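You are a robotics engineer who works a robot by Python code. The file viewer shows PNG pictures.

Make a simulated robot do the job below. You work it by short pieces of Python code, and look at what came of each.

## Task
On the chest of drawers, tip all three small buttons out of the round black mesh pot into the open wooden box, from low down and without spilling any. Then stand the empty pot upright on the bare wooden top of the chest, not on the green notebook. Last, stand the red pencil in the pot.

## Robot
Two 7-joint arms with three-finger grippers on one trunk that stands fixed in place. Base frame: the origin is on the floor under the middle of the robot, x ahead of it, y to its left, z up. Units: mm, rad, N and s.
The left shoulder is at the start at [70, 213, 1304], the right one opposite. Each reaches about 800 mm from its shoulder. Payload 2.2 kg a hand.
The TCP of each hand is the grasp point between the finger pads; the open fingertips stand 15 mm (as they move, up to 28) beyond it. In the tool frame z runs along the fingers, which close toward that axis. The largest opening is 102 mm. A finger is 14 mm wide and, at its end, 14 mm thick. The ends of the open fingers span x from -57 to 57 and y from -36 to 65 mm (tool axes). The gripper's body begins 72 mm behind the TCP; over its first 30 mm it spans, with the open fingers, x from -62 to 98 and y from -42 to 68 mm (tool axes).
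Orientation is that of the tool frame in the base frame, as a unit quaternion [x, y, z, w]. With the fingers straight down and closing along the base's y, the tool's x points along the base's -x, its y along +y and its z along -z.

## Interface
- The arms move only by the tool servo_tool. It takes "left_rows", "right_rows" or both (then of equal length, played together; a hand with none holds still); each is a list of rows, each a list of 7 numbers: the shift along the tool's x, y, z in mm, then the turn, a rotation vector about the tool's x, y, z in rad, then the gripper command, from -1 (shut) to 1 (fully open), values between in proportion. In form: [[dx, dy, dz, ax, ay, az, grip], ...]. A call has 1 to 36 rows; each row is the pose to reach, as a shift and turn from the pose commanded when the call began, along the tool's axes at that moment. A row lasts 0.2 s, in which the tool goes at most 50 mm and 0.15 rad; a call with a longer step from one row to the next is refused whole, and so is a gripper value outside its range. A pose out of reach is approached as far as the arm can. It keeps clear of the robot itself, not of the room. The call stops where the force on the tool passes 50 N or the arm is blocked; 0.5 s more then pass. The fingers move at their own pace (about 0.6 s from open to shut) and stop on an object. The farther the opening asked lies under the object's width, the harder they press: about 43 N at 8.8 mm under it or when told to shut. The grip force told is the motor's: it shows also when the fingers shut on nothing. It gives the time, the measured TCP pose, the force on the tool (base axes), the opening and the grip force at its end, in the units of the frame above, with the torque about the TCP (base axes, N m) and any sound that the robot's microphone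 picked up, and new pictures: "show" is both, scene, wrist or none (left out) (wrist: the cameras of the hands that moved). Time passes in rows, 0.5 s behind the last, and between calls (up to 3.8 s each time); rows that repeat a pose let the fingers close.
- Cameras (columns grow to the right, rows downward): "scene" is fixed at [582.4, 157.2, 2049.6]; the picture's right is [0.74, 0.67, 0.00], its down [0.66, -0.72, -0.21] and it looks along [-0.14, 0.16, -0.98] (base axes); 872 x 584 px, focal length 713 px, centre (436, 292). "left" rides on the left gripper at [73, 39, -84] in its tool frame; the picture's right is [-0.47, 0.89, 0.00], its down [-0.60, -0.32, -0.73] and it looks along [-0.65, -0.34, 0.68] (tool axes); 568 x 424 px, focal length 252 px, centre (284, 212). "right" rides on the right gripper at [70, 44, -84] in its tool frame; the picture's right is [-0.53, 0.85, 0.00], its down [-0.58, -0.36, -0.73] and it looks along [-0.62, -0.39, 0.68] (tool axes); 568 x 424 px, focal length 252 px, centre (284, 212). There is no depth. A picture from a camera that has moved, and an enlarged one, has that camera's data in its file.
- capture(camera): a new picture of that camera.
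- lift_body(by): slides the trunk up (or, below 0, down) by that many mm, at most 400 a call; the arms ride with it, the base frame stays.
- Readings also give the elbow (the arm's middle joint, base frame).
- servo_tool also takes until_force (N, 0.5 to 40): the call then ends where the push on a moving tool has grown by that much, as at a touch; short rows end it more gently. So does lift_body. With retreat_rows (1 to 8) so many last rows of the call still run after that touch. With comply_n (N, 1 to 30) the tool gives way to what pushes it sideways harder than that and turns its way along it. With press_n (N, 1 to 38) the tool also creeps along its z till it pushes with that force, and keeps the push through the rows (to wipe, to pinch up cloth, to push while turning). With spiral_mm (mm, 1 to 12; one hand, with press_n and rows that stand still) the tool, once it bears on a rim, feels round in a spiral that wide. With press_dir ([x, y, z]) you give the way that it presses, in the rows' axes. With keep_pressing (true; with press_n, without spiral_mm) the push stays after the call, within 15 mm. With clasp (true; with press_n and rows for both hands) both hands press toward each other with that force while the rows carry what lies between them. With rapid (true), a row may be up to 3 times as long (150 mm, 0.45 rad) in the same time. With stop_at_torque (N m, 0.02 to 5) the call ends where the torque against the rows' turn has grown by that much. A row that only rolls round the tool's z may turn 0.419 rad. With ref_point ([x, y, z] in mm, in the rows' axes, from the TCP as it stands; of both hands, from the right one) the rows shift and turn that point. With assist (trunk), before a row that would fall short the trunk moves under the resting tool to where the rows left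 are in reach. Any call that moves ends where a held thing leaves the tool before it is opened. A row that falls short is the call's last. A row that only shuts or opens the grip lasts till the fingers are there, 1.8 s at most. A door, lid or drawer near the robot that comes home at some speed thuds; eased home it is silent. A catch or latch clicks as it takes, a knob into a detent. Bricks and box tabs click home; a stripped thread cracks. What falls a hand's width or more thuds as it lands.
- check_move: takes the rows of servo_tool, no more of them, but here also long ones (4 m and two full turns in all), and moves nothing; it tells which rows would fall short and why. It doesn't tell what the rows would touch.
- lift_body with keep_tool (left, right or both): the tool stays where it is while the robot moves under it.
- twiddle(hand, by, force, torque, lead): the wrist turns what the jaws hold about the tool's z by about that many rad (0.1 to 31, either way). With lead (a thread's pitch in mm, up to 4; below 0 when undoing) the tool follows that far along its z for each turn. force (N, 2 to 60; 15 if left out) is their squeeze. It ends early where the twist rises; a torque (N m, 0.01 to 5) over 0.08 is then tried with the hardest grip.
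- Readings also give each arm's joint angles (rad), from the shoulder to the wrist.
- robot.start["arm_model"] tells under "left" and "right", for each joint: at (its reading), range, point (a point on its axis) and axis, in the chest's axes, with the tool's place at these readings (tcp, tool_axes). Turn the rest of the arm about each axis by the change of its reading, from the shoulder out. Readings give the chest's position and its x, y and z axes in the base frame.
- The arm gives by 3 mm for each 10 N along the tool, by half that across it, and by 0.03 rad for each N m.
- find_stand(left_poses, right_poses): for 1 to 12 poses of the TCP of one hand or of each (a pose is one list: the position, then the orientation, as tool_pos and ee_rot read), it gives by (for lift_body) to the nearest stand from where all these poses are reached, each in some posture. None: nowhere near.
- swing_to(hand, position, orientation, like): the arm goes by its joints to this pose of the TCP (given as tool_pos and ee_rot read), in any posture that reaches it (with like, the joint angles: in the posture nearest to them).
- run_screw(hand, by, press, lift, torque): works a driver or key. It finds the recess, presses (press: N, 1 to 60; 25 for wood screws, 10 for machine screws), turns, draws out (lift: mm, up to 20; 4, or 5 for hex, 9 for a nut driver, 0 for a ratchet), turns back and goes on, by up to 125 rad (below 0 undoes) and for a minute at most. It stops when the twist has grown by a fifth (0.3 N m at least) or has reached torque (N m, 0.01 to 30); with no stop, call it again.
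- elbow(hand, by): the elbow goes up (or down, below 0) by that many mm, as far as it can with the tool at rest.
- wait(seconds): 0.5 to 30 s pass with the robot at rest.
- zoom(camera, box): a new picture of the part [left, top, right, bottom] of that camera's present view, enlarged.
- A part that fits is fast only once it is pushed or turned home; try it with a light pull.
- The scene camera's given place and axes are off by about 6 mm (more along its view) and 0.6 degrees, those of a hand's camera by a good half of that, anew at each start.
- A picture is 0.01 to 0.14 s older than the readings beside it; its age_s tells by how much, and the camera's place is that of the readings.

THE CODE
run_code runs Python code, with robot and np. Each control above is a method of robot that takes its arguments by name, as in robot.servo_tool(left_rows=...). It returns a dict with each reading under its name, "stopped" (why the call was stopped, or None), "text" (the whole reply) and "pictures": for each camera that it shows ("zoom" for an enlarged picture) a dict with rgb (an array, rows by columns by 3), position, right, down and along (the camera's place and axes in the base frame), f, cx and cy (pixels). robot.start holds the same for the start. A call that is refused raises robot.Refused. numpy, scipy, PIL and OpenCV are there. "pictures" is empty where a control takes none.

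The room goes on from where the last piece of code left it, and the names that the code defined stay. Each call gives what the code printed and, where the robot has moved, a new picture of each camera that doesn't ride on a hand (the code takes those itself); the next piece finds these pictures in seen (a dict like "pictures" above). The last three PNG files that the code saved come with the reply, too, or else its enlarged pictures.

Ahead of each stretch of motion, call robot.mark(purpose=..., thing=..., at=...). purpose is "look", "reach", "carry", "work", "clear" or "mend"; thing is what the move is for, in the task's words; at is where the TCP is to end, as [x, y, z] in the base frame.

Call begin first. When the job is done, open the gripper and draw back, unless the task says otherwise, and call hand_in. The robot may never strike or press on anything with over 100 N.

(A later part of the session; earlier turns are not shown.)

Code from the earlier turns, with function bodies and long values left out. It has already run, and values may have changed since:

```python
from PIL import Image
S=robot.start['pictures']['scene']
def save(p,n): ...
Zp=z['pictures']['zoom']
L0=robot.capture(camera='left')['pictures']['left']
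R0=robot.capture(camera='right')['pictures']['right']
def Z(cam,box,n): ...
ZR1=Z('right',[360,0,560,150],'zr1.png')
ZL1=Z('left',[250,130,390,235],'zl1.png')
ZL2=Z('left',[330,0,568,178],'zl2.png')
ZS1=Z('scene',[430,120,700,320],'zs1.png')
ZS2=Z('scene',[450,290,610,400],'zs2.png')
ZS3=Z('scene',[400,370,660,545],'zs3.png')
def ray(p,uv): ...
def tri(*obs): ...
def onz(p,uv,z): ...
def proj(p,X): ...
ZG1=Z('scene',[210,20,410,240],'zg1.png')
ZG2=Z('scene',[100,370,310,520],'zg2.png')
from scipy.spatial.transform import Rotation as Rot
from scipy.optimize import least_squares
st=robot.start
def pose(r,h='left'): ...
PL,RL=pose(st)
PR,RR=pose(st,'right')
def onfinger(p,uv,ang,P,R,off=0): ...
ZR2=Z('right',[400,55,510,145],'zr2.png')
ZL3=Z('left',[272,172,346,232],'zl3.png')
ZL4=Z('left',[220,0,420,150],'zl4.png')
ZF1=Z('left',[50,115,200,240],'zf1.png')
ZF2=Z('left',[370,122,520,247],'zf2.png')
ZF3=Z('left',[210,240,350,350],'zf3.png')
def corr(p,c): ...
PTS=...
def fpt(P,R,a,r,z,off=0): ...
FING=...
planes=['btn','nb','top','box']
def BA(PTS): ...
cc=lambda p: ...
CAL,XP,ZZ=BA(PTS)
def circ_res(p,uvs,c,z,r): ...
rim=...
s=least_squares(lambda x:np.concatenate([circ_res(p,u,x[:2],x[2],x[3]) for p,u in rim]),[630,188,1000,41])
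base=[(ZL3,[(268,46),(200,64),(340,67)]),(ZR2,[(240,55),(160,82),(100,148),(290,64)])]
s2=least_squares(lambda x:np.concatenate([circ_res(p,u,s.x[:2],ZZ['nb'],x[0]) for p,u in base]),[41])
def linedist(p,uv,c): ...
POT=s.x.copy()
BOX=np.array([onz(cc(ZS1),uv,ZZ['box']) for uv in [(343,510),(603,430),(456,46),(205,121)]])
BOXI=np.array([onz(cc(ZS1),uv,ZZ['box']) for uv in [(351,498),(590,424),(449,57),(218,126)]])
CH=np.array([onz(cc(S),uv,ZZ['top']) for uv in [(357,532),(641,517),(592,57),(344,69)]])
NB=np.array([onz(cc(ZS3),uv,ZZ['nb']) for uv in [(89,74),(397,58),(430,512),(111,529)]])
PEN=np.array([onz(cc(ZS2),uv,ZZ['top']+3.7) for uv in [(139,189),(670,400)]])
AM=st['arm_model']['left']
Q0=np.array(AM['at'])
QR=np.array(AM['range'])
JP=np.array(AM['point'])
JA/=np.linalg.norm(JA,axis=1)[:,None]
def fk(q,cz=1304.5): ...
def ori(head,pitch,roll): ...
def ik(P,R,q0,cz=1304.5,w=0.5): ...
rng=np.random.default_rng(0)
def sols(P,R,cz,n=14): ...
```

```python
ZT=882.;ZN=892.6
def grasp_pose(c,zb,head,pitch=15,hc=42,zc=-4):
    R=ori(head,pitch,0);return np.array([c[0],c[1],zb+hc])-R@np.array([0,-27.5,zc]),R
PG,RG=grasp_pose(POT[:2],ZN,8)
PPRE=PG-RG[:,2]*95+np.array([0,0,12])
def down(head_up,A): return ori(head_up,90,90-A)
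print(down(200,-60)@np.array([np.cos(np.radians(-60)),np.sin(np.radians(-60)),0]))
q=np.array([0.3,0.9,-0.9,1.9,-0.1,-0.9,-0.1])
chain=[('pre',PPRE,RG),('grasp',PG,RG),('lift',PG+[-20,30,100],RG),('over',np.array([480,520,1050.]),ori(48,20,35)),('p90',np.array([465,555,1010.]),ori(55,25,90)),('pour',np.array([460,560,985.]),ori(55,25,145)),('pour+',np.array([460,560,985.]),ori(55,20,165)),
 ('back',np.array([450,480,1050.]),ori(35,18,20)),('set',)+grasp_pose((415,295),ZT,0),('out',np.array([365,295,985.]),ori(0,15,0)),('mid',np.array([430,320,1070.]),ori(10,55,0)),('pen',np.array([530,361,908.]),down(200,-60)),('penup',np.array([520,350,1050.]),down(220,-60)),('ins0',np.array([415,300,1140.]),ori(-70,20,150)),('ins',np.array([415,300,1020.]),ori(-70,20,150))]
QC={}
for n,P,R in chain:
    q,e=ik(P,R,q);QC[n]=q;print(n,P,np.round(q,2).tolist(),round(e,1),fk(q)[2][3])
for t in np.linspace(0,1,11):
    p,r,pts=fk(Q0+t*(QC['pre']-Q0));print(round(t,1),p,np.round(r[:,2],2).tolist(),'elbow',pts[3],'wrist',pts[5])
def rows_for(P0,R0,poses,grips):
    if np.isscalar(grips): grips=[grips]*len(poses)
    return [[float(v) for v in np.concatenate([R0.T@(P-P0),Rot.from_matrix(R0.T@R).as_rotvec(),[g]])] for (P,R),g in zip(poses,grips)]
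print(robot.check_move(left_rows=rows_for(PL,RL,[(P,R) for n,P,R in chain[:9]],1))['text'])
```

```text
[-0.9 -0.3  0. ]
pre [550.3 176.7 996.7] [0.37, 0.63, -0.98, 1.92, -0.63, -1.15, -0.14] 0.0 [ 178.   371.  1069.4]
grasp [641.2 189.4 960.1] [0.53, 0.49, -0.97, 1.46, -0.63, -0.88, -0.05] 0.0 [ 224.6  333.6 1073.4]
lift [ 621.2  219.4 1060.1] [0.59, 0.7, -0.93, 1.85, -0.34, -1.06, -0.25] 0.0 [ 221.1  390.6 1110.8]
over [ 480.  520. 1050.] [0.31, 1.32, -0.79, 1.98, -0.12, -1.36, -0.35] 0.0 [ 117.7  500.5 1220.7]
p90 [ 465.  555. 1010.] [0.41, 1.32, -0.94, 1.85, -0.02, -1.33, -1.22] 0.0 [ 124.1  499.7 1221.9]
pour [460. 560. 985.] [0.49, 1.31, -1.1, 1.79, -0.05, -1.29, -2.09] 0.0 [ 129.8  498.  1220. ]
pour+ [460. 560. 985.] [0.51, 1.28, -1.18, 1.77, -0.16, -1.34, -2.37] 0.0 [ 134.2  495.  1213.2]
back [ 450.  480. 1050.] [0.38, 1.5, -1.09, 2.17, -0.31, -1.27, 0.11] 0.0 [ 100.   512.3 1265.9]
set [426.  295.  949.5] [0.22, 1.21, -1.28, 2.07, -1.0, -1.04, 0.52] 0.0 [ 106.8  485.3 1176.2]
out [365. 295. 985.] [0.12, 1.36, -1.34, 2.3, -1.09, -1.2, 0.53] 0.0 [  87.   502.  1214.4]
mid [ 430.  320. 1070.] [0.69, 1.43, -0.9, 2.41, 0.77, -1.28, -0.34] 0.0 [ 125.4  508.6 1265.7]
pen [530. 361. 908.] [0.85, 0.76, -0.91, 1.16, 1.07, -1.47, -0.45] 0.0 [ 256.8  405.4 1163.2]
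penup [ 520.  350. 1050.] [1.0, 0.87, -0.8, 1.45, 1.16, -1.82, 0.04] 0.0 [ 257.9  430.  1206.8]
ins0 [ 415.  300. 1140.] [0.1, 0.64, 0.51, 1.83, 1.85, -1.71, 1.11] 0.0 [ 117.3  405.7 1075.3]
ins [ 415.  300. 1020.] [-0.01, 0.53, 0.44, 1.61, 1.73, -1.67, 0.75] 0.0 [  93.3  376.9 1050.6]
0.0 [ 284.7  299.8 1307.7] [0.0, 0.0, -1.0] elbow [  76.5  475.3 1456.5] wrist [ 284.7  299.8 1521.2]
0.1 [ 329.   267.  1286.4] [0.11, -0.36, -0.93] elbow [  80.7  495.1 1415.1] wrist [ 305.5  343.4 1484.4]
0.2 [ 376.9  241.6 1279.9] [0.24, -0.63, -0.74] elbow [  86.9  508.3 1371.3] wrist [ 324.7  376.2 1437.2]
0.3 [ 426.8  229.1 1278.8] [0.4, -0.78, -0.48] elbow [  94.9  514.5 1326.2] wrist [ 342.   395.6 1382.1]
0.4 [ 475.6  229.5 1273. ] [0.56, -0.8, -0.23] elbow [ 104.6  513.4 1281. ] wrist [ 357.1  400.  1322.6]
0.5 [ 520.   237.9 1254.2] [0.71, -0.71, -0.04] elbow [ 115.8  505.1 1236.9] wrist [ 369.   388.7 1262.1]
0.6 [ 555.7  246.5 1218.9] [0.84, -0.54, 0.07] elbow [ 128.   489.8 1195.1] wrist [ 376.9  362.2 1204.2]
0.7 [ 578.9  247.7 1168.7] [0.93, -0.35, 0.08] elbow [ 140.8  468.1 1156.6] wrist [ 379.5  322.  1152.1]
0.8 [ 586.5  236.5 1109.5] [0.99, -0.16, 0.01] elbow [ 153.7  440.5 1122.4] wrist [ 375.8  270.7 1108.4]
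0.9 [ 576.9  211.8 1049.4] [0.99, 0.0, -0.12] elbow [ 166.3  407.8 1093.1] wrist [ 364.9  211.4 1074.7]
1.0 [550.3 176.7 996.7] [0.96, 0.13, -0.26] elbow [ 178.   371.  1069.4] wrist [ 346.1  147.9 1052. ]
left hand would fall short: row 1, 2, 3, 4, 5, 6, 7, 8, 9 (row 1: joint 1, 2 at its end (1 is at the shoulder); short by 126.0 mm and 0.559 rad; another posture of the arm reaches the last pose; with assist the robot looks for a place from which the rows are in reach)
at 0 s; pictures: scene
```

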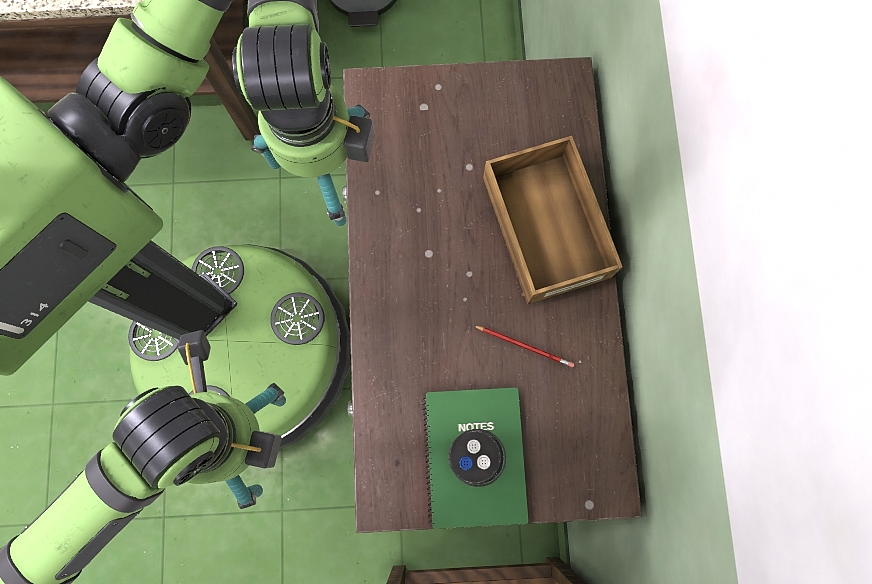

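```python
PG,RG=grasp_pose(POT[:2],ZN,5)
PPRE=PG-RG[:,2]*112+np.array([0,0,18])
qpre,e=ik(PPRE,RG,np.array([0.35,0.8,-1.0,1.95,-0.55,-1.15,0.0]));print(PPRE,np.round(qpre,2).tolist(),e)
def handpts(P,R,r=57):
    o=[]
    for a in (90,210,-30):
        for rr,z in ((r,9.5),(r,-10),(r+8,-37),((r+38)/2,-55)): o.append(fpt(P,R,a,rr,z))
    return np.array(o)
def dpot(X,c=POT[:2],z0=ZN):
    dr=np.hypot(X[:,0]-c[0],X[:,1]-c[1])-41;dz=X[:,2]-(z0+100)
    return np.hypot(np.maximum(dr,0),np.maximum(dz,0))-7
print(min(dpot(handpts(*fk(Q0+t*(qpre-Q0))[:2])).min() for t in np.linspace(0,1,101)))
robot.mark(purpose='reach',thing='round black mesh pot',at=PG.tolist())
r=robot.swing_to(hand='left',position=PPRE.tolist(),orientation=Rot.from_matrix(RG).as_quat().tolist(),like=qpre.tolist())
print(r['text'])
L1=robot.capture(camera='left')['pictures']['left'];L1['cam']=1
def savebig(p,n,k=2): Image.fromarray(np.asarray(p['rgb']).astype(np.uint8)).resize((p['rgb'].shape[1]*k,p['rgb'].shape[0]*k),Image.LANCZOS).save(n)
savebig(L1,'l1.png')
```

```text
[ 533.5  179.4 1007.1] [0.4, 0.73, -1.06, 2.02, -0.6, -1.16, -0.1] 0.00019150530756774885
32.90389486119794
clock: 4.3
left_tool_pos: [534.4, 180.1, 1007.1]
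left_ee_rot: [0.537, 0.585, 0.449, 0.41]
left_wrist_force: [0.5, -0.6, -1.0]
left_ft_torque: [0.02, -0.02, -0.04]
left_width: 99.8
left_grasp_force: 0.1
left_joint angles: [0.368, 0.716, -1.014, 2.021, -0.595, -1.147, -0.133]
left_elbow: [169.6, 392.8, 1082.4]
right_tool_pos: [412.5, 22.5, 1252.1]
right_ee_rot: [0.001, 1.0, 0.001, -0.001]
right_wrist_force: [0.0, 1.0, 0.6]
right_ft_torque: [-0.03, -0.04, 0.01]
right_width: 99.8
right_grasp_force: 0.1
right_joint angles: [1.833, 0.188, -1.354, 1.602, -1.299, 1.819, -1.663]
right_elbow: [362.4, -241.5, 1388.9]
trunk travel left (down, up): [-841.0, 99.0]
chest position: [-0.8, 0.1, 1305.0]
chest axes: [[1.0, 0.0, 0.0], [0.0, 1.0, 0.0], [0.0, 0.0, 1.0]]
at 4 s; pictures: scene, l1.png
```

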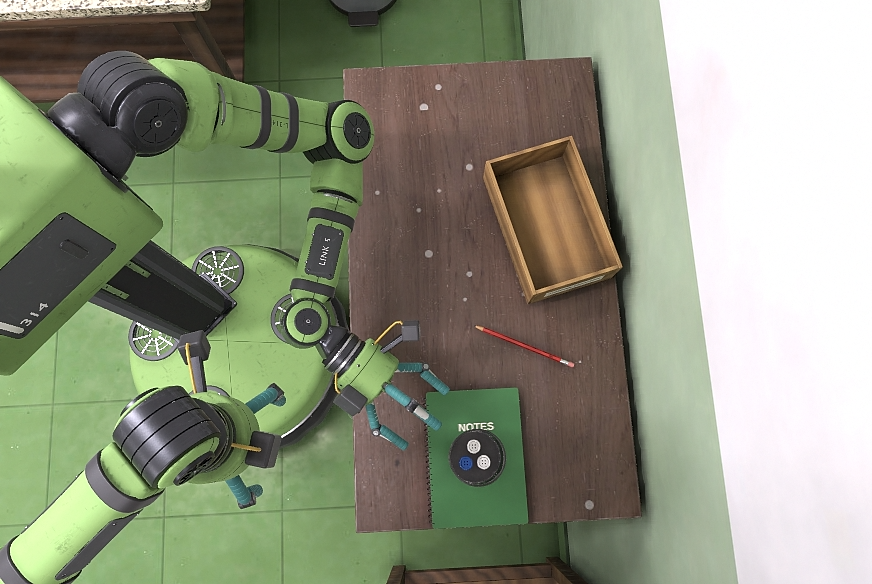

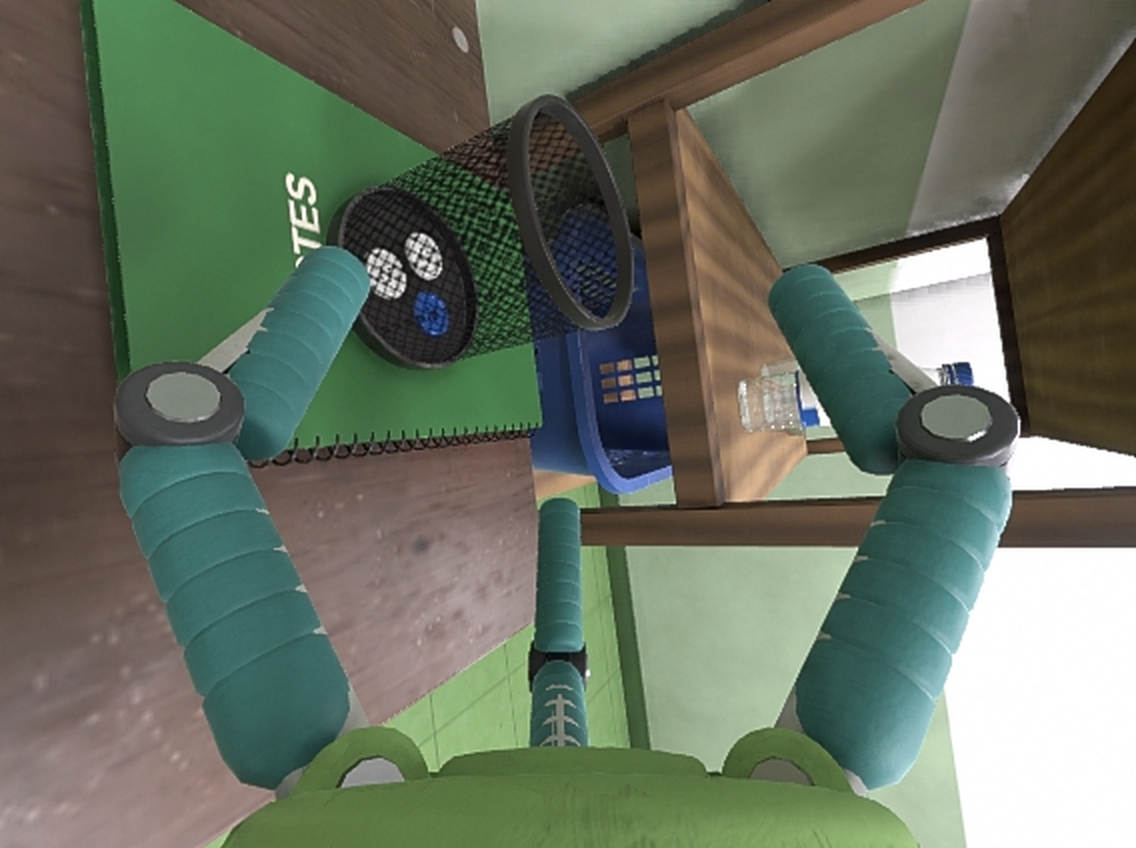

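```python
P1,R1=pose(r)
ZL5=Z('left',[150,35,330,195],'zl5.png');ZL5['cam']=1
ZS4=Z('scene',[320,310,530,500],'zs4.png');ZS4['cam']=0
ZL6=Z('left',[200,0,280,60],'zl6.png');ZL6['cam']=1
chain2=[c for c in chain[1:]]
print(robot.check_move(left_rows=rows_for(PPRE,RG,[(P,R) for n,P,R in chain2[:11]],1))['text'])
```

```text
zl5.png (424, 568, 3) 669.0 400.6 469.1
zs4.png (584, 872, 3) 2190.9 469.8 -55.3
zl6.png (424, 568, 3) 1783.9 594.9 1498.1
left hand would fall short: row 10 (row 10: joint 4 at its end (1 is at the shoulder); short by 63.0 mm and 0.401 rad; another posture of the arm reaches the last pose; with assist the robot looks for a place from which the rows are in reach)
at 4 s; pictures: scene, zl5.png, zs4.png, zl6.png
```

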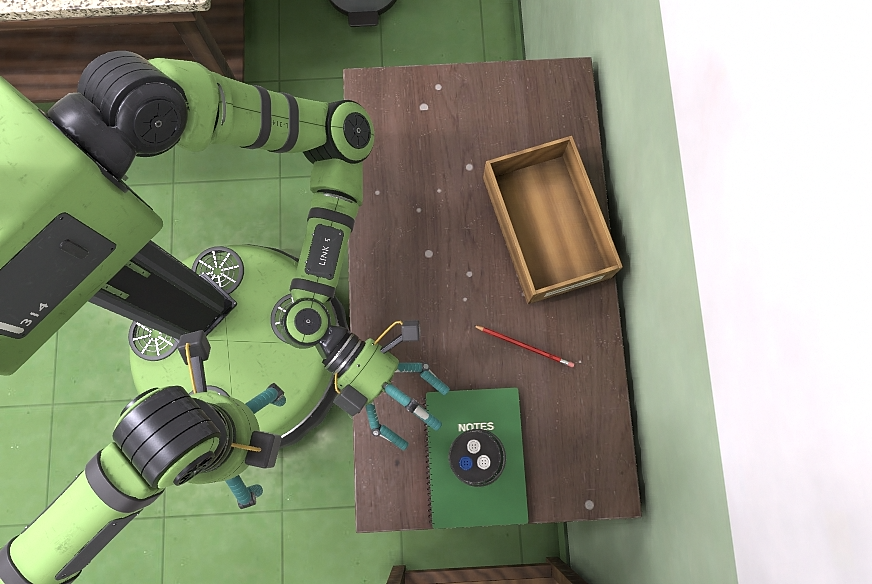

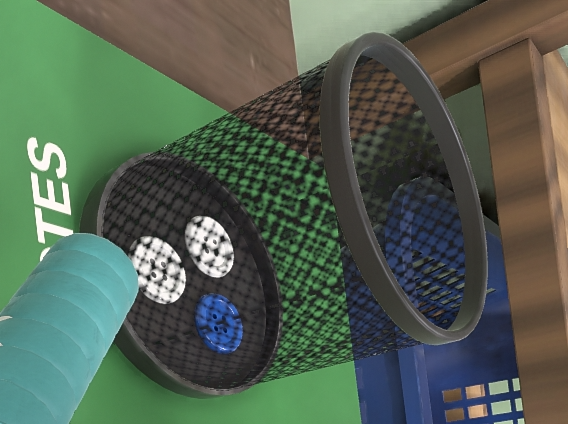

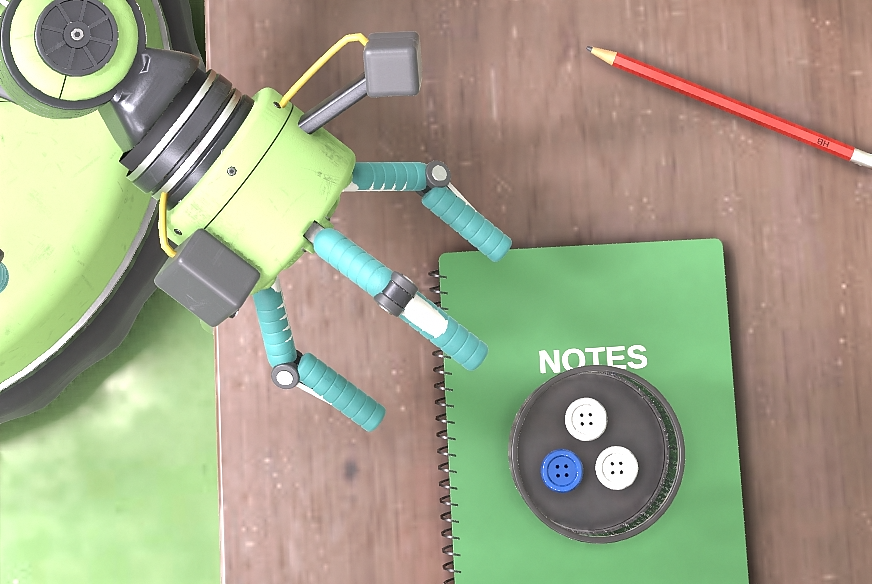

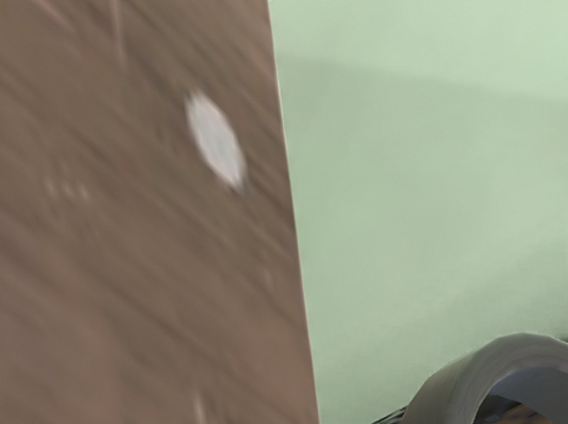

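```python
PTS['w1'][1].append((ZL5,(157,269.5)));PTS['w2'][1].append((ZL5,(209,246.5)));PTS['bl'][1].append((ZL5,(220,323)))
PTS['spot'][1].append((ZL6,(216,141)))
PTS['dark']=('top',[(ZS4,(352,469)),(L1,(211,272)),(ZL1,(45,191)),(ZR1,(21,210))])
FING+=[(ZS4,(492,243),P1,R1,-30,0.5),(ZS4,(471,353),P1,R1,90,0.5),(ZS4,(367,414),P1,R1,210,0.5)]
for a in (-30,90,210): print(proj(cc(ZS4),fpt(P1,R1,a,57,9.5)))
CAL,XP,ZZ=BA(PTS)
rim.append((ZL5,[(487,260),(470,170),(440,100),(410,55)]))
s=least_squares(lambda x:np.concatenate([circ_res(p,u,x[:2],x[2],x[3]) for p,u in rim]),[630,188,1000,41]);print('rim',s.x,s.fun)
print([round(linedist(ZL5,uv,s.x[:2]),1) for uv in [(200,127),(300,75),(290,374),(400,349)]])
print([round(linedist(ZL3,uv,s.x[:2]),1) for uv in [(161,200),(164,280),(384,190),(397,265)]],linedist(ZR2,(370,125),s.x[:2]))
print('cmd-meas',P1-PPRE,Rot.from_matrix(RG.T@R1).as_rotvec()*1000)
# housing
for uv in [(204,229),(260,275),(214,326),(155,281)]:
    print([R1.T@(onz(cc(ZS4),uv,z)-P1) for z in (1060,1075)])
print('cam housing',[R1.T@(onz(cc(ZS4),uv,1075)-P1) for uv in [(365,33),(419,32),(421,94),(366,96)]])
```

```text
[499.9 248.6]
[475.1 354.3]
[376.3 414.7]
rms 0.909357255322132 max 3.3402001014647156 102
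[-3.3 -5.3 -2.9] [-0.14, 0.18, 0.15]
[-2.7 -1.5 -5.2] [0.56, 0.52, 0.17]
[-2.4  2.3  1. ] [-0.21, -0.12, 0.07]
planes [893.9 886.3 876.2 954.4] [0.7 1.2 0.7 1.3] fing [ 57.6   9.8  64.9 -36.7   8.3]
w1 [623.  200.9 893.8] [0.8 0.3 0.7]
w2 [651.  193.  893.8] [0.8 0.4 0.7]
bl [631.1 172.8 893.9] [0.8 0.4 0.7]
nbTR [615.2 319.3 886.3] [0.9 0.6 1.2]
spot [820.3 257.2 876.3] [1.2 0.5 0.7]
corner [892.9 297.9 876.2] [1.3 0.8 0.8]
A [353.6 391.7 876.2] [0.8 0.6 0.8]
B [429.  411.4 876.2] [0.8 0.6 0.8]
C [452.7 373.3 876.2] [0.8 0.6 0.8]
tip [494.3 349.8 880.8] [1.  0.6 1.8]
bx1 [536.  438.2 954.4] [1.  0.7 1.3]
bx2 [611.6 566.7 954.4] [1.2 0.9 1.3]
dark [548.6  99.9 876.2] [0.7 0.5 0.7]
rim [633.6 189.3 987.7  41.2] [ 0.6  0.9  0.   0.1 -0.2  0.6  0.5  0.4 -0.2  0.4  0.2 -1.9 -0.3 -0.5  0.  -0.2 -0.8 -0.5  1.3  0.5 -0.7 -0.1]
[np.float64(-40.6), np.float64(-40.3), np.float64(39.8), np.float64(40.5)]
[np.float64(39.6), np.float64(39.7), np.float64(-40.6), np.float64(-40.7)] -40.26814707387518
cmd-meas [ 0.9  0.7 -0. ] [2.1 0.8 2.4]
[array([ -28.4,   24. , -114.4]), array([ -28.3,   39. , -116.2])]
[array([-29.4,  32.5, -82.7]), array([-29.3,  47.5, -84.9])]
[array([-59.5,  32. , -85. ]), array([-59. ,  46.9, -87.3])]
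[array([ -59.9,   23.2, -117.4]), array([ -59.3,   38.3, -119.2])]
cam housing [array([  84.8,   39.6, -113.1]), array([ 99.9,  44.5, -94.5]), array([ 77.9,  49.3, -77.2]), array([ 62.2,  44.3, -95.8])]
at 4 s; pictures: none, as the robot has not moved
```

```python
from scipy.interpolate import CubicSpline, PchipInterpolator
from scipy.spatial.transform import Slerp, RotationSpline
CMD=[PPRE.copy(),RG.copy()];GR=[1.0]
def resample(fn,vmax=32,wmax=0.12,ramp=2.5,nmin=2):
    # fn(u)->(P,R), u in 0..1 ; eased rows
    us=np.linspace(0,1,401);ps=[fn(u) for u in us]
    d=[max(np.linalg.norm(b[0]-a[0])/vmax,Rot.from_matrix(a[1].T@b[1]).magnitude()/wmax,1e-6) for a,b in zip(ps,ps[1:])]
    s=np.concatenate([[0],np.cumsum(d)]);n=nmin
    while True:
        k=np.arange(n)+0.5;v=np.minimum(1,np.minimum(k,n-k)/ramp)
        if v.sum()>=s[-1]: break
        n+=1
    uu=np.interp(np.cumsum(v)/v.sum()*s[-1],s,us)
    return [fn(u) for u in uu],uu
def through(wps):
    Ps=np.array([w[0] for w in wps]);Rs=Rot.from_matrix(np.array([w[1] for w in wps]))
    d=[max(np.linalg.norm(Ps[i+1]-Ps[i]),200*(Rs[i].inv()*Rs[i+1]).magnitude(),1) for i in range(len(wps)-1)]
    t=np.concatenate([[0],np.cumsum(d)]);t/=t[-1]
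    cs=PchipInterpolator(t,Ps);rv=PchipInterpolator(t,(Rs[0].inv()*Rs).as_rotvec())
    return lambda u:(cs(u),(Rs[0]*Rot.from_rotvec(rv(u))).as_matrix())
def brief(r):
    print('t',r['clock'],'stop',r['stopped'],'pos',r['left_tool_pos'],'F',r['left_wrist_force'],'T',r['left_ft_torque'],'w',r['left_width'],'gf',r['left_grasp_force'],'q',r['left_joint angles'],'chest',r['chest position'])
    for l in r['text'].splitlines():
        if not l.startswith(('clock','left_','right_','trunk','chest')): print('  >',l)
def play(poses,grips=None,**kw):
    global r
    if grips is None: grips=GR[0]
    rows=rows_for(CMD[0],CMD[1],poses,grips)
    r=robot.servo_tool(left_rows=rows,**kw);GR[0]=rows[-1][6]
    P,R=pose(r)
    if r['stopped']: CMD[0],CMD[1]=P,R
    else: CMD[0],CMD[1]=np.array(poses[-1][0]),np.array(poses[-1][1])
    brief(r);print('  meas-cmd',P-CMD[0],Rot.from_matrix(CMD[1].T@R).as_rotvec()*1000)
    return r
def ZC(cam,X,half,n):
    p=robot.capture(camera=cam)['pictures'][cam];p['cam']={'scene':0,'left':1,'right':2}[cam]
    u,v=proj(cc(p),X);H,W=p['rgb'].shape[:2];hx=half*W/H
    u=np.clip(u,hx,W-hx);v=np.clip(v,half,H-half)
    z=Z(cam,[int(u-hx),int(v-half),int(u+hx),int(v+half)],n);z['cam']=p['cam'];return z
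POT=s.x.copy();ZN=887.5;ZT=877.
for a,uv in ((-30,(492,243)),(90,(471,353)),(210,(367,414))): print(proj(cc(ZS4),fpt(P1,R1,a,57,9.5))-uv)
PG,RG=grasp_pose(POT[:2]-[1.5,0.9],ZN,5)
fw=np.array([np.cos(np.radians(5)),np.sin(np.radians(5)),0])
PA=PG-fw*38+[0,0,6]
poses,_=resample(through([tuple(CMD),(PA,RG)]),vmax=25,ramp=2);print(len(poses))
play(poses,1.0)
ZS5=ZC('scene',np.array([610,188,960]),50,'zs5.png')
L2=robot.capture(camera='left')['pictures']['left'];L2['cam']=1;savebig(L2,'l2.png')
```

```text
[1.1 3.7]
[-2.2 -1.1]
[ 2.8 -2.2]
6
t 6.0 stop None pos [604.0, 187.2, 960.3] F [-0.2, 0.1, -0.4] T [0.03, -0.01, 0.02] w 99.8 gf 0.0 q [0.463, 0.581, -1.002, 1.628, -0.635, -0.911, -0.04] chest [-0.8, -0.0, 1305.0]
  > left joints allow a turn about the tool's z of: [3.84, -3.316]
  meas-cmd [-1.2  1.2 -0.7] [3.1 2.  3.3]
zs5.png (584, 872, 3) 4162.8 275.4 -613.2
at 6 s; pictures: scene, zs5.png, l2.png
```

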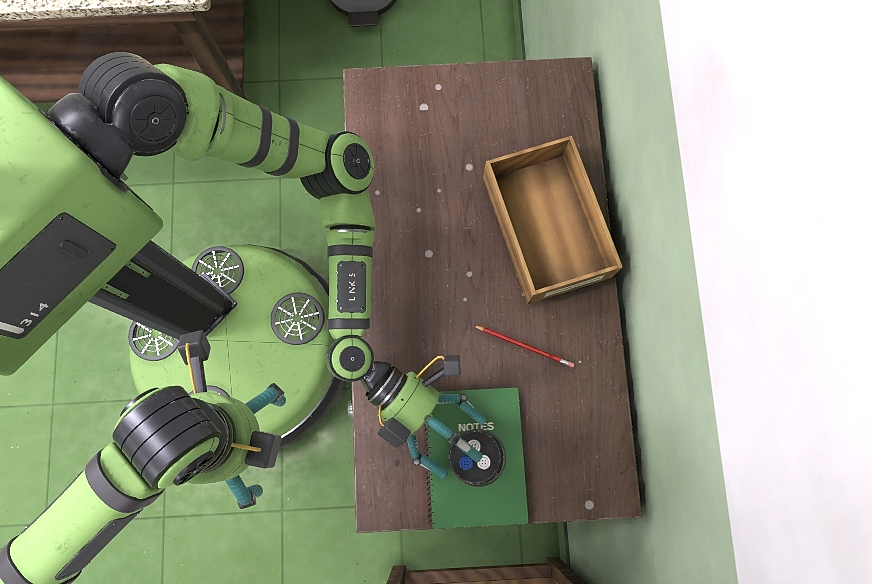

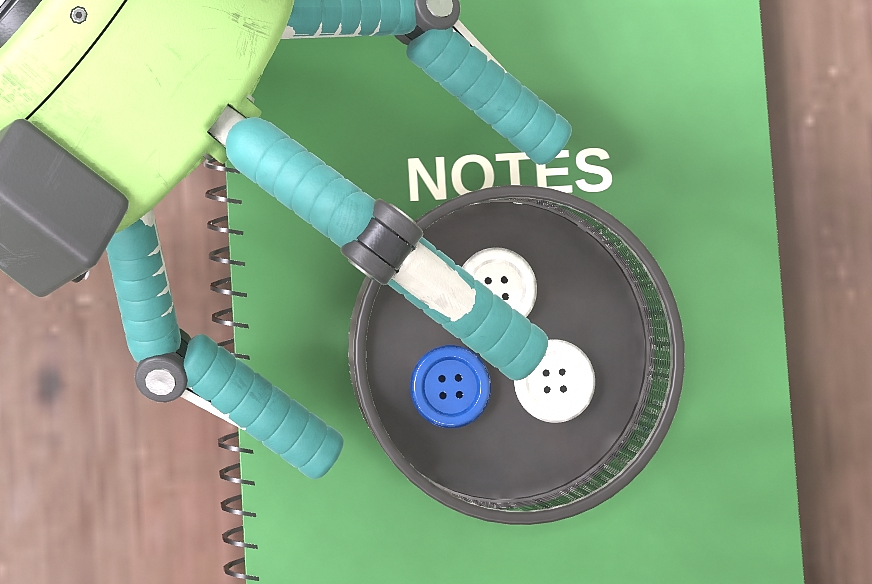

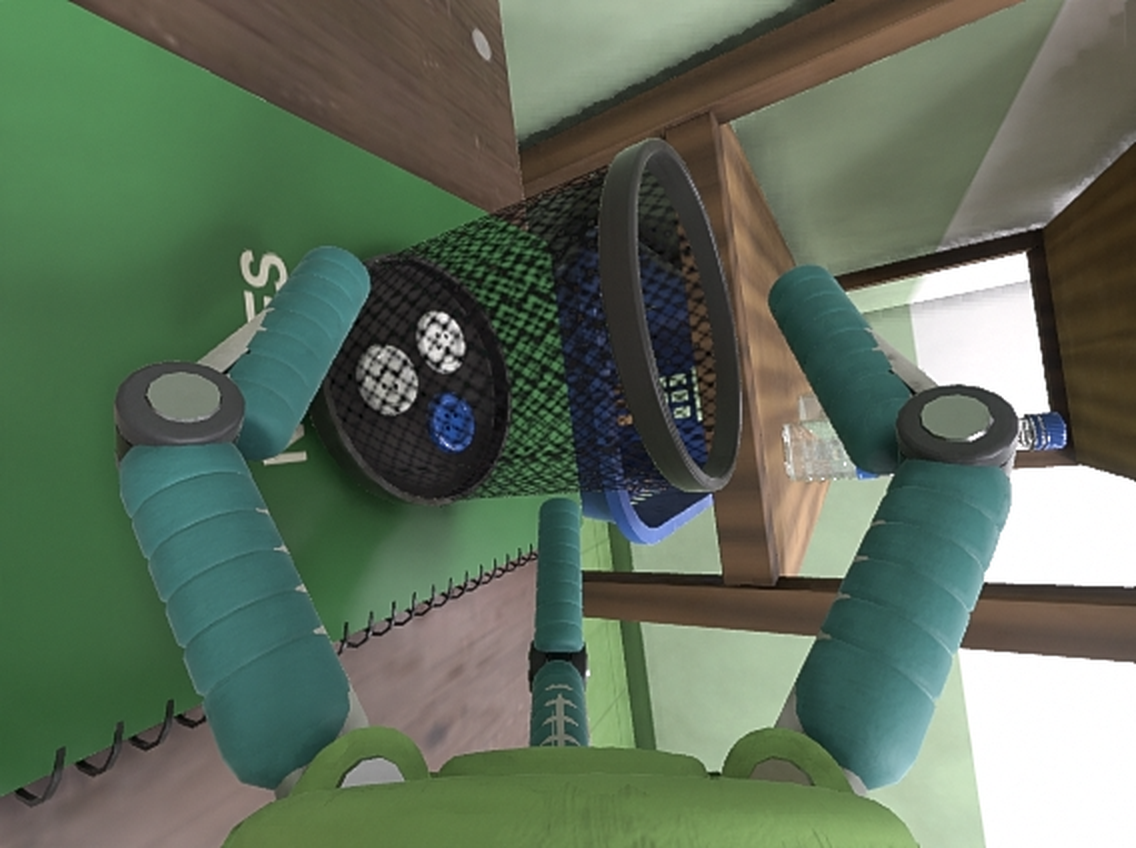

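```python
P2,R2=pose(r)
zf=fpt(P2,R2,-30,57,9.5)[2]
a=onz(cc(ZS5),(544,135),zf);b=onz(cc(ZS5),(315,449),zf)
a2=onz(cc(ZS5),(437,54),zf+9.5);b2=onz(cc(ZS5),(212,364),zf+9.5)
c=onz(cc(ZS5),(517,355),POT[2]);c[2]=zf
print(a,b,np.linalg.norm(a-b),c,'rel',R2.T@(c-(a+b)/2),R2.T@(c-(a2+b2)/2),'mid in tool',R2.T@((a+b)/2-P2))
ZL7=Z('left',[140,60,400,255],'zl7.png');ZL7['cam']=1
for n in ('w1','w2','bl'): print(proj(cc(ZL7),XP[n]))
print(proj(cc(L2),XP['spot'])*2)
```

```text
[604.8 238.3 930.5] [613.7 137.3 930.5] 101.33254686129568 [634.1 189.  930.5] rel [-0.9  6.5 23.9] [-1.3  6.5 60.2] mid in tool [  0.  -27.4  12.9]
zl7.png (424, 568, 3) 548.9 314.4 330.5
[122.1 271.3]
[178.6 233.2]
[189.3 317.9]
[483.2  42.2]
at 6 s; pictures: zl7.png
```

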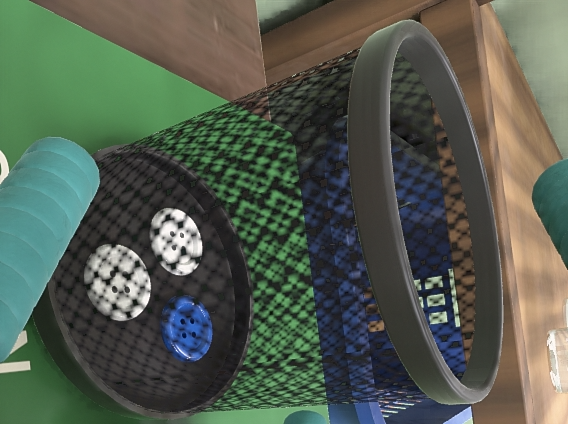

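```python
PTS['w1'][1].append((ZL7,(117,282)));PTS['w2'][1].append((ZL7,(176,241)));PTS['bl'][1].append((ZL7,(187,328)))
PTS['spot'][1].append((L2,(240.7,22.3)))
FING+=[(ZS5,(544,135),P2,R2,-30,0.5),(ZS5,(315,449),P2,R2,210,0.5),(ZS5,(519,350),P2,R2,90,0.5)]
CAL,XP,ZZ=BA(PTS)
s=least_squares(lambda x:np.concatenate([circ_res(p,u,x[:2],x[2],x[3]) for p,u in rim]),[630,188,1000,41]);print('rim',s.x)
print([round(linedist(ZL7,uv,s.x[:2]),1) for uv in [(180,125),(330,60),(240,409),(400,401)]])
lf=RG[:,0]
PG2=CMD[0]+fw*37-lf*0.9+[0,0,-5]
poses,_=resample(through([tuple(CMD),(PG2,RG)]),vmax=12,ramp=1.5);n=len(poses);print(n)
play(poses+[poses[-1]],[1.0]*n+[0.7])
ZS6=ZC('scene',np.array([620,188,960]),50,'zs6.png')
L3=robot.capture(camera='left')['pictures']['left'];L3['cam']=1;savebig(L3,'l3.png')
```

```text
rms 1.3930682168330017 max 5.405396714828116 133
[-0.9 -3.4  4.2] [-0.06, -0.02, 0.09]
[-2.3 -2.7 -2.9] [0.5, 0.45, -0.08]
[-2.7  2.   2.1] [-0.11, 0.03, -0.07]
planes [896.  888.2 877.1 953.8] [0.5 1.1 0.7 1.3] fing [ 57.2  10.4  63.8 -35.6   9.2]
w1 [619.9 200.8 896. ] [0.6 0.3 0.5]
w2 [647.8 193.  895.9] [0.7 0.3 0.5]
bl [628.2 173.  896.1] [0.6 0.3 0.5]
nbTR [612.2 318.3 888.2] [0.9 0.5 1.1]
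spot [816.2 256.4 877.1] [1.1 0.4 0.6]
corner [888.3 297.4 877. ] [1.1 0.7 0.7]
A [353.  389.5 877.1] [0.7 0.6 0.7]
B [427.8 409.2 877.1] [0.8 0.6 0.7]
C [451.4 371.4 877.1] [0.7 0.6 0.7]
tip [492.7 348.1 881.9] [0.9 0.6 1.8]
bx1 [534.3 436.3 953.8] [0.9 0.7 1.3]
bx2 [608.9 563.9 953.8] [1.1 0.8 1.3]
dark [547.7 100.3 877.1] [0.6 0.5 0.7]
rim [631.8 189.4 987.8  41.1]
[np.float64(-38.4), np.float64(-38.9), np.float64(40.4), np.float64(40.8)]
5
t 12.4 stop None pos [642.1, 186.3, 955.9] F [0.3, 0.0, 0.3] T [0.0, 0.0, 0.0] w 89.1 gf 21.3 q [0.538, 0.508, -0.991, 1.456, -0.627, -0.822, -0.033] chest [-0.8, 0.1, 1305.0]
  > left joints allow a turn about the tool's z of: [4.014, -3.316]
  meas-cmd [-0.  -2.  -0.1] [3.1 2.  3.3]
zs6.png (584, 872, 3) 4162.8 240.4 -642.4
at 12 s; pictures: scene, zs6.png, l3.png
```

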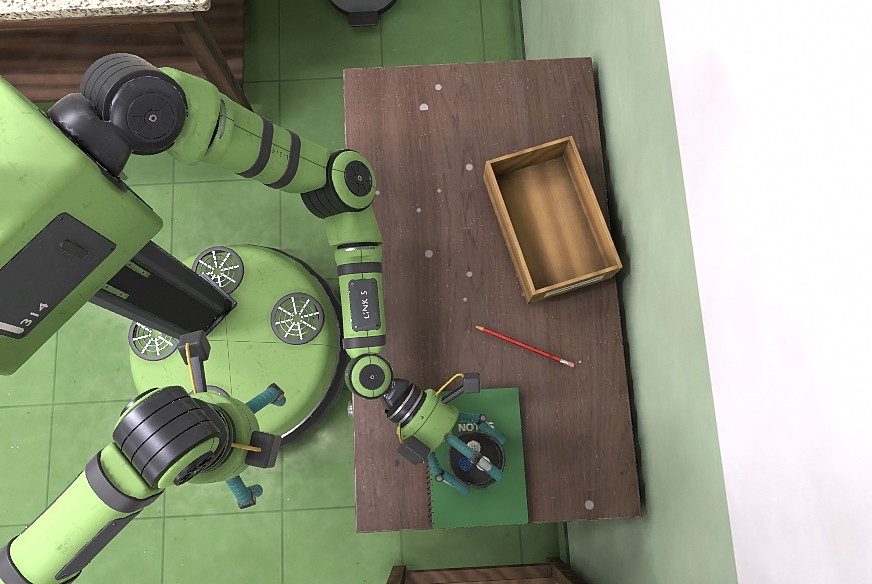

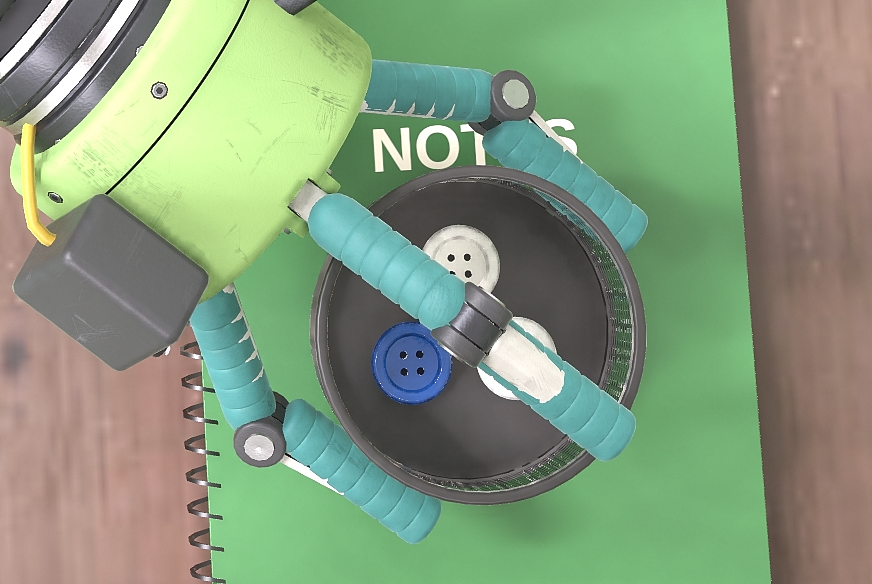

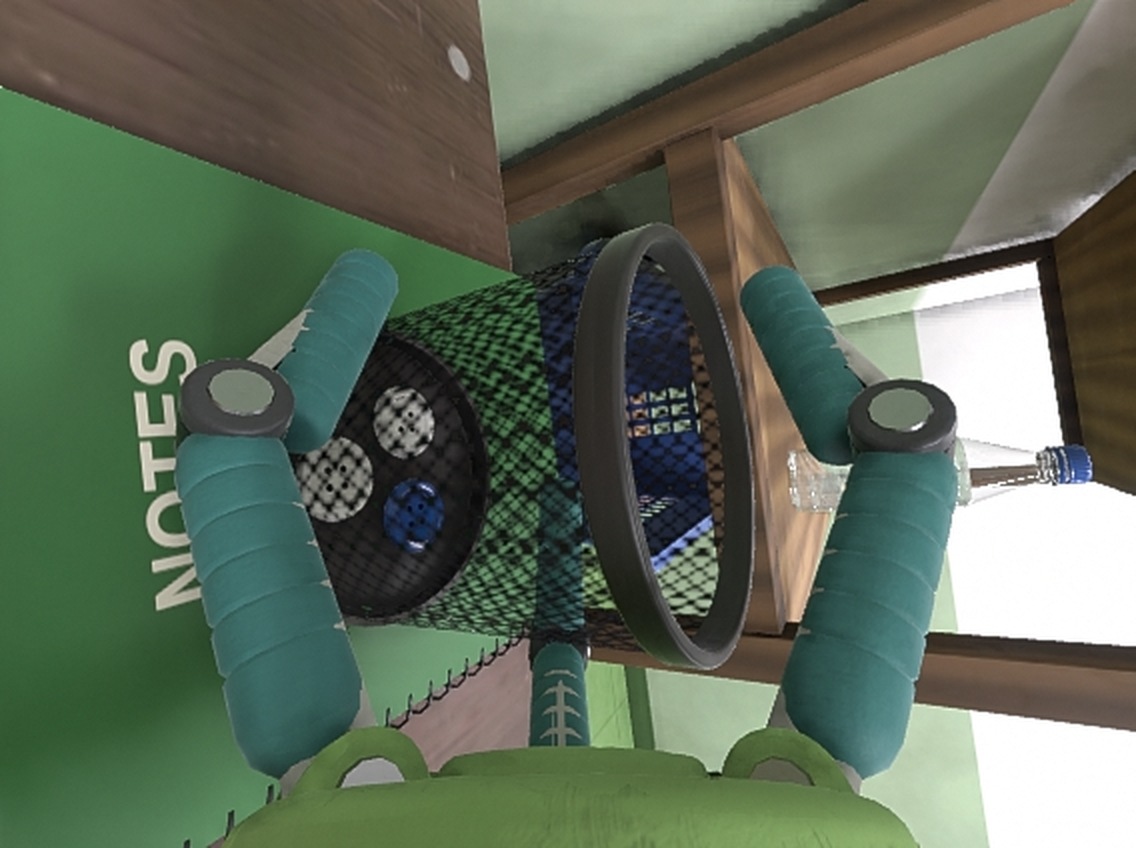

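```python
P3,R3=pose(r);CG=[CMD[0].copy(),CMD[1].copy()]
ZT=877.3;ZN=888.;ZB=954.
c=onz(cc(ZS6),(478,335),989);print('pot now',c)
POTB=R3.T@(np.array([c[0],c[1],ZN+1])-P3);POTA=R3.T@np.array([0,0,1.]);print(POTB,POTA*100)
BOX=np.array([onz(cc(ZS1),uv,ZB) for uv in [(343,510),(603,430),(456,46),(205,121)]]);BC=BOX.mean(0)
eL=(BOX[0]+BOX[1]-BOX[2]-BOX[3])/2;HL=np.linalg.norm(eL)/2;eL/=2*HL
eS=(BOX[1]+BOX[2]-BOX[0]-BOX[3])/2;HS=np.linalg.norm(eS)/2;eS/=2*HS
print(BC,eL*100,eS*100,HL,HS,np.degrees(np.arctan2(eS[1],eS[0])))
def sdbox(X,c,h):
    d=np.abs(X-c)-h;return np.linalg.norm(np.maximum(d,0),axis=1)+np.minimum(d.max(1),0)
def dbox(X):
    Y=np.stack([(X-BC)@eL,(X-BC)@eS,X[:,2]],1);zc=(ZB+ZT)/2;hz=(ZB-ZT)/2
    return np.min([sdbox(Y,[s*(HL-3),0,zc],[3,HS,hz]) for s in (1,-1)]+[sdbox(Y,[0,s*(HS-3),zc],[HL,3,hz]) for s in (1,-1)]+[sdbox(Y,[0,0,ZT],[HL,HS,12])],0)
I3=np.eye(3);O3=np.zeros(3)
def handcloud(rf,dz=0):
    o=[]
    for a in (90,210,-30):
        for t in np.linspace(0,1,7):
            o.append([*fpt(O3,I3,a,rf,-30+41*t+dz),7.5]);o.append([*fpt(O3,I3,a,30+(rf+8-30)*t,-74+(38+dz)*t),9])
    for a in range(0,360,15):
        for z in (-72,-90,-110,-130): o.append([*fpt(O3,I3,a,43,z),0])
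        for z in (-160,-190,-213,-240): o.append([*fpt(O3,I3,a,48,z),0])
    for rr in (42,55,70):
        for off in (-17,0,17):
            for z in (-82,-100,-120): o.append([*fpt(O3,I3,137,rr,z,off),0])
    for rr in (70,90,110):
        for off in (-16,0,16):
            for z in (-73,-95,-116): o.append([*fpt(O3,I3,28,rr,z,off),0])
    return np.array(o)
ex=np.array([1.,0,0]);ex-=POTA*(ex@POTA);ex/=np.linalg.norm(ex);ef=np.cross(ex,POTA)
ring=lambda h,n=36:np.array([POTB+POTA*h+41.2*(np.cos(t)*ex+np.sin(t)*ef) for t in np.linspace(0,2*np.pi,n,endpoint=False)])
PC=np.vstack([ring(h) for h in np.linspace(0,100,11)]);HC=handcloud(54,3)
def report(P,R):
    H=HC[:,:3]@R.T+P;Q=PC@R.T+P;rm=ring(100,120)@R.T+P;lip=rm[np.argmin(rm[:,2])]
    return 'P %s tilt %.0f hand-box %.0f pot-box %.0f potmin %.0f lip L %.0f S %.0f z %.0f'%(P,np.degrees(np.arccos((R@POTA)[2])),(dbox(H)-HC[:,3]).min(),dbox(Q).min(),Q[:,2].min(),(lip-BC)@eL,(lip-BC)@eS,lip[2])
def bp(l,s,z): return np.array([*(BC+eL*l+eS*s)[:2],z])
def eul_path(keys):
    K=np.array([np.concatenate([k[0],k[1]]) for k in keys],float)
    d=[max(np.linalg.norm(b[:3]-a[:3]),3.5*np.linalg.norm(b[3:]-a[3:]),1) for a,b in zip(K,K[1:])]
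    t=np.concatenate([[0],np.cumsum(d)]);f=PchipInterpolator(t/t[-1],K)
    return lambda u:(f(u)[:3],ori(*f(u)[3:]))
carry=[(CMD[0],(5,15,0)),(CMD[0]+[-4,6,50],(6,15,0)),(np.array([590,340,1062.]),(24,17,8)),(bp(62,-35,1058),(47,20,40)),(bp(28,-3,1028),(56,22,75))]
pour=[carry[-1],(bp(24,-3,1000),(56,22,95)),(bp(18,-3,987),(56,22,115)),(bp(14,-3,986),(56,22,146))]
pc,_=resample(eul_path(carry),vmax=32,wmax=0.12,ramp=2.5);pp,_=resample(eul_path(pour),vmax=10,wmax=0.08,ramp=1.5)
print(len(pc),len(pp))
for P,R in pc+pp: print(report(P,R))
print(robot.check_move(left_rows=rows_for(CMD[0],CMD[1],(pc+pp)[1::2],0.7))['text'])
```

```text
pot now [632.8 186.6 989. ]
[  0.9 -67.    8.6] [  0.4  96.5 -26.2]
[470.6 558.3 954. ] [ 86.3 -50.4   0. ] [50.6 86.2  0. ] 116.97219871869851 74.48723700474297 59.59523799465367
20 17
P [642.  188.4 962.4] tilt 0 hand-box 165 pot-box 224 potmin 895 lip L 286 S -226 z 995
P [640.9 189.8 981.5] tilt 0 hand-box 172 pot-box 222 potmin 914 lip L 285 S -225 z 1014
P [ 636.7  197.3 1012. ] tilt 0 hand-box 183 pot-box 214 potmin 945 lip L 276 S -226 z 1045
P [ 628.8  221.1 1031.5] tilt 1 hand-box 173 pot-box 189 potmin 964 lip L 330 S -243 z 1064
P [ 620.2  249.2 1044.1] tilt 2 hand-box 153 pot-box 160 potmin 976 lip L 313 S -219 z 1076
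P [ 611.3  278.5 1053.1] tilt 4 hand-box 133 pot-box 131 potmin 984 lip L 293 S -197 z 1084
P [ 601.6  308.3 1059.3] tilt 5 hand-box 116 pot-box 103 potmin 989 lip L 272 S -175 z 1089
P [ 590.7  338.3 1062. ] tilt 8 hand-box 99 pot-box 77 potmin 991 lip L 250 S -153 z 1090
P [ 577.3  367.3 1061.9] tilt 11 hand-box 85 pot-box 56 potmin 989 lip L 226 S -134 z 1087
P [ 562.2  395.5 1061.6] tilt 14 hand-box 83 pot-box 51 potmin 987 lip L 201 S -118 z 1084
P [ 546.2  423.2 1061. ] tilt 19 hand-box 74 pot-box 43 potmin 985 lip L 175 S -101 z 1080
P [ 530.1  450.8 1060.3] tilt 25 hand-box 54 pot-box 30 potmin 984 lip L 150 S -84 z 1074
P [ 515.4  477.  1059.3] tilt 31 hand-box 48 pot-box 29 potmin 982 lip L 126 S -68 z 1068
P [ 506.4  497.  1058. ] tilt 38 hand-box 50 pot-box 32 potmin 982 lip L 109 S -55 z 1061
P [ 501.5  511.6 1054.6] tilt 45 hand-box 47 pot-box 36 potmin 981 lip L 98 S -42 z 1051
P [ 497.8  523.1 1048.7] tilt 52 hand-box 40 pot-box 40 potmin 978 lip L 88 S -34 z 1039
P [ 495.2  532.  1041.6] tilt 59 hand-box 33 pot-box 43 potmin 975 lip L 79 S -29 z 1027
P [ 493.7  538.4 1034. ] tilt 65 hand-box 28 pot-box 47 potmin 972 lip L 73 S -23 z 1014
P [ 493.3  541.  1029.5] tilt 69 hand-box 25 pot-box 49 potmin 971 lip L 70 S -21 z 1006
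P [ 493.3  541.6 1028. ] tilt 71 hand-box 25 pot-box 48 potmin 971 lip L 69 S -21 z 1004
P [ 493.1  541.7 1025.3] tilt 72 hand-box 23 pot-box 46 potmin 969 lip L 68 S -21 z 1000
P [ 492.4  542.1 1017.8] tilt 76 hand-box 18 pot-box 43 potmin 966 lip L 64 S -22 z 990
P [ 491.6  542.6 1011. ] tilt 80 hand-box 15 pot-box 40 potmin 963 lip L 61 S -21 z 980
P [ 490.8  543.1 1005.1] tilt 84 hand-box 13 pot-box 35 potmin 962 lip L 57 S -22 z 972
P [ 489.9  543.6 1000.3] tilt 88 hand-box 12 pot-box 30 potmin 962 lip L 53 S -23 z 965
P [488.8 544.2 996.3] tilt 92 hand-box 13 pot-box 26 potmin 959 lip L 49 S -21 z 959
P [487.5 545.  992.4] tilt 96 hand-box 13 pot-box 22 potmin 953 lip L 45 S -22 z 953
P [486.2 545.8 989.3] tilt 100 hand-box 14 pot-box 19 potmin 948 lip L 40 S -21 z 948
P [485.1 546.4 987.4] tilt 104 hand-box 16 pot-box 18 potmin 945 lip L 35 S -21 z 945
P [484.3 546.9 986.9] tilt 108 hand-box 19 pot-box 17 potmin 943 lip L 32 S -19 z 943
P [483.6 547.3 986.6] tilt 112 hand-box 15 pot-box 17 potmin 942 lip L 28 S -18 z 942
P [482.9 547.7 986.4] tilt 115 hand-box 12 pot-box 17 potmin 941 lip L 24 S -18 z 941
P [482.3 548.  986.2] tilt 119 hand-box 9 pot-box 17 potmin 940 lip L 21 S -16 z 940
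P [481.8 548.3 986.1] tilt 122 hand-box 6 pot-box 18 potmin 939 lip L 18 S -14 z 939
P [481.5 548.5 986. ] tilt 126 hand-box 3 pot-box 18 potmin 939 lip L 15 S -12 z 939
P [481.2 548.6 986. ] tilt 129 hand-box 1 pot-box 19 potmin 939 lip L 13 S -11 z 939
P [481.2 548.7 986. ] tilt 130 hand-box 1 pot-box 20 potmin 939 lip L 13 S -9 z 939
every row is in reach
at 12 s; pictures: scene
```

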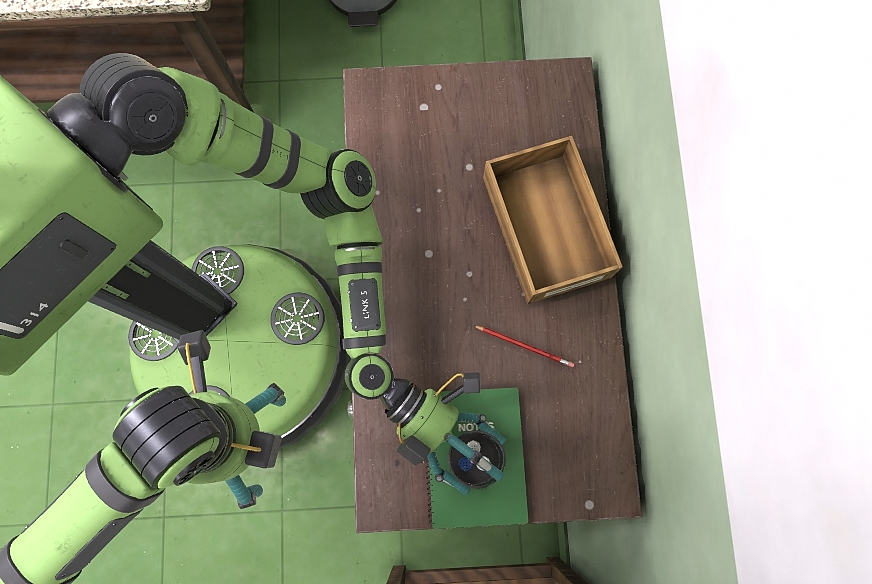

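```python
for pit in (22,27,32):
  for s_ in (8,14,20,26):
    o=[]
    for ro,z in ((95,998),(115,988),(130,988),(150,988)):
        P,R=bp(0,s_,z),ori(58,pit,ro);H=HC[:,:3]@R.T+P;o.append((round((dbox(H)-HC[:,3]).min()),round(dbox(PC@R.T+P).min())))
    print(pit,s_,o,report(P,R)[22:])
```

```text
22 8 [(19, 27), (19, 27), (19, 27), (10, 30)] tilt 132 hand-box 10 pot-box 30 potmin 941 lip L -2 S 3 z 941
22 14 [(19, 23), (13, 26), (14, 30), (12, 32)] tilt 132 hand-box 12 pot-box 32 potmin 941 lip L -2 S 9 z 941
22 20 [(15, 19), (8, 22), (8, 26), (7, 27)] tilt 132 hand-box 7 pot-box 27 potmin 941 lip L -2 S 15 z 941
22 26 [(14, 16), (3, 19), (2, 22), (2, 23)] tilt 132 hand-box 2 pot-box 23 potmin 941 lip L -2 S 21 z 941
27 8 [(20, 27), (24, 27), (21, 28), (11, 31)] tilt 129 hand-box 11 pot-box 31 potmin 942 lip L -1 S 1 z 942
27 14 [(25, 22), (19, 23), (18, 29), (16, 31)] tilt 129 hand-box 16 pot-box 31 potmin 942 lip L -1 S 7 z 942
27 20 [(25, 19), (13, 20), (13, 25), (13, 27)] tilt 129 hand-box 13 pot-box 27 potmin 942 lip L -1 S 13 z 942
27 26 [(23, 15), (9, 18), (9, 21), (9, 22)] tilt 129 hand-box 9 pot-box 22 potmin 942 lip L -1 S 19 z 942
32 8 [(20, 26), (29, 24), (23, 29), (11, 33)] tilt 125 hand-box 11 pot-box 33 potmin 942 lip L 2 S -1 z 942
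32 14 [(25, 22), (25, 21), (25, 27), (17, 29)] tilt 125 hand-box 17 pot-box 29 potmin 942 lip L 3 S 5 z 942
32 20 [(30, 18), (21, 18), (21, 23), (21, 25)] tilt 125 hand-box 21 pot-box 25 potmin 942 lip L 3 S 11 z 942
32 26 [(32, 14), (18, 16), (18, 20), (18, 22)] tilt 125 hand-box 18 pot-box 22 potmin 942 lip L 3 S 17 z 942
at 12 s; pictures: none, as the robot has not moved
```

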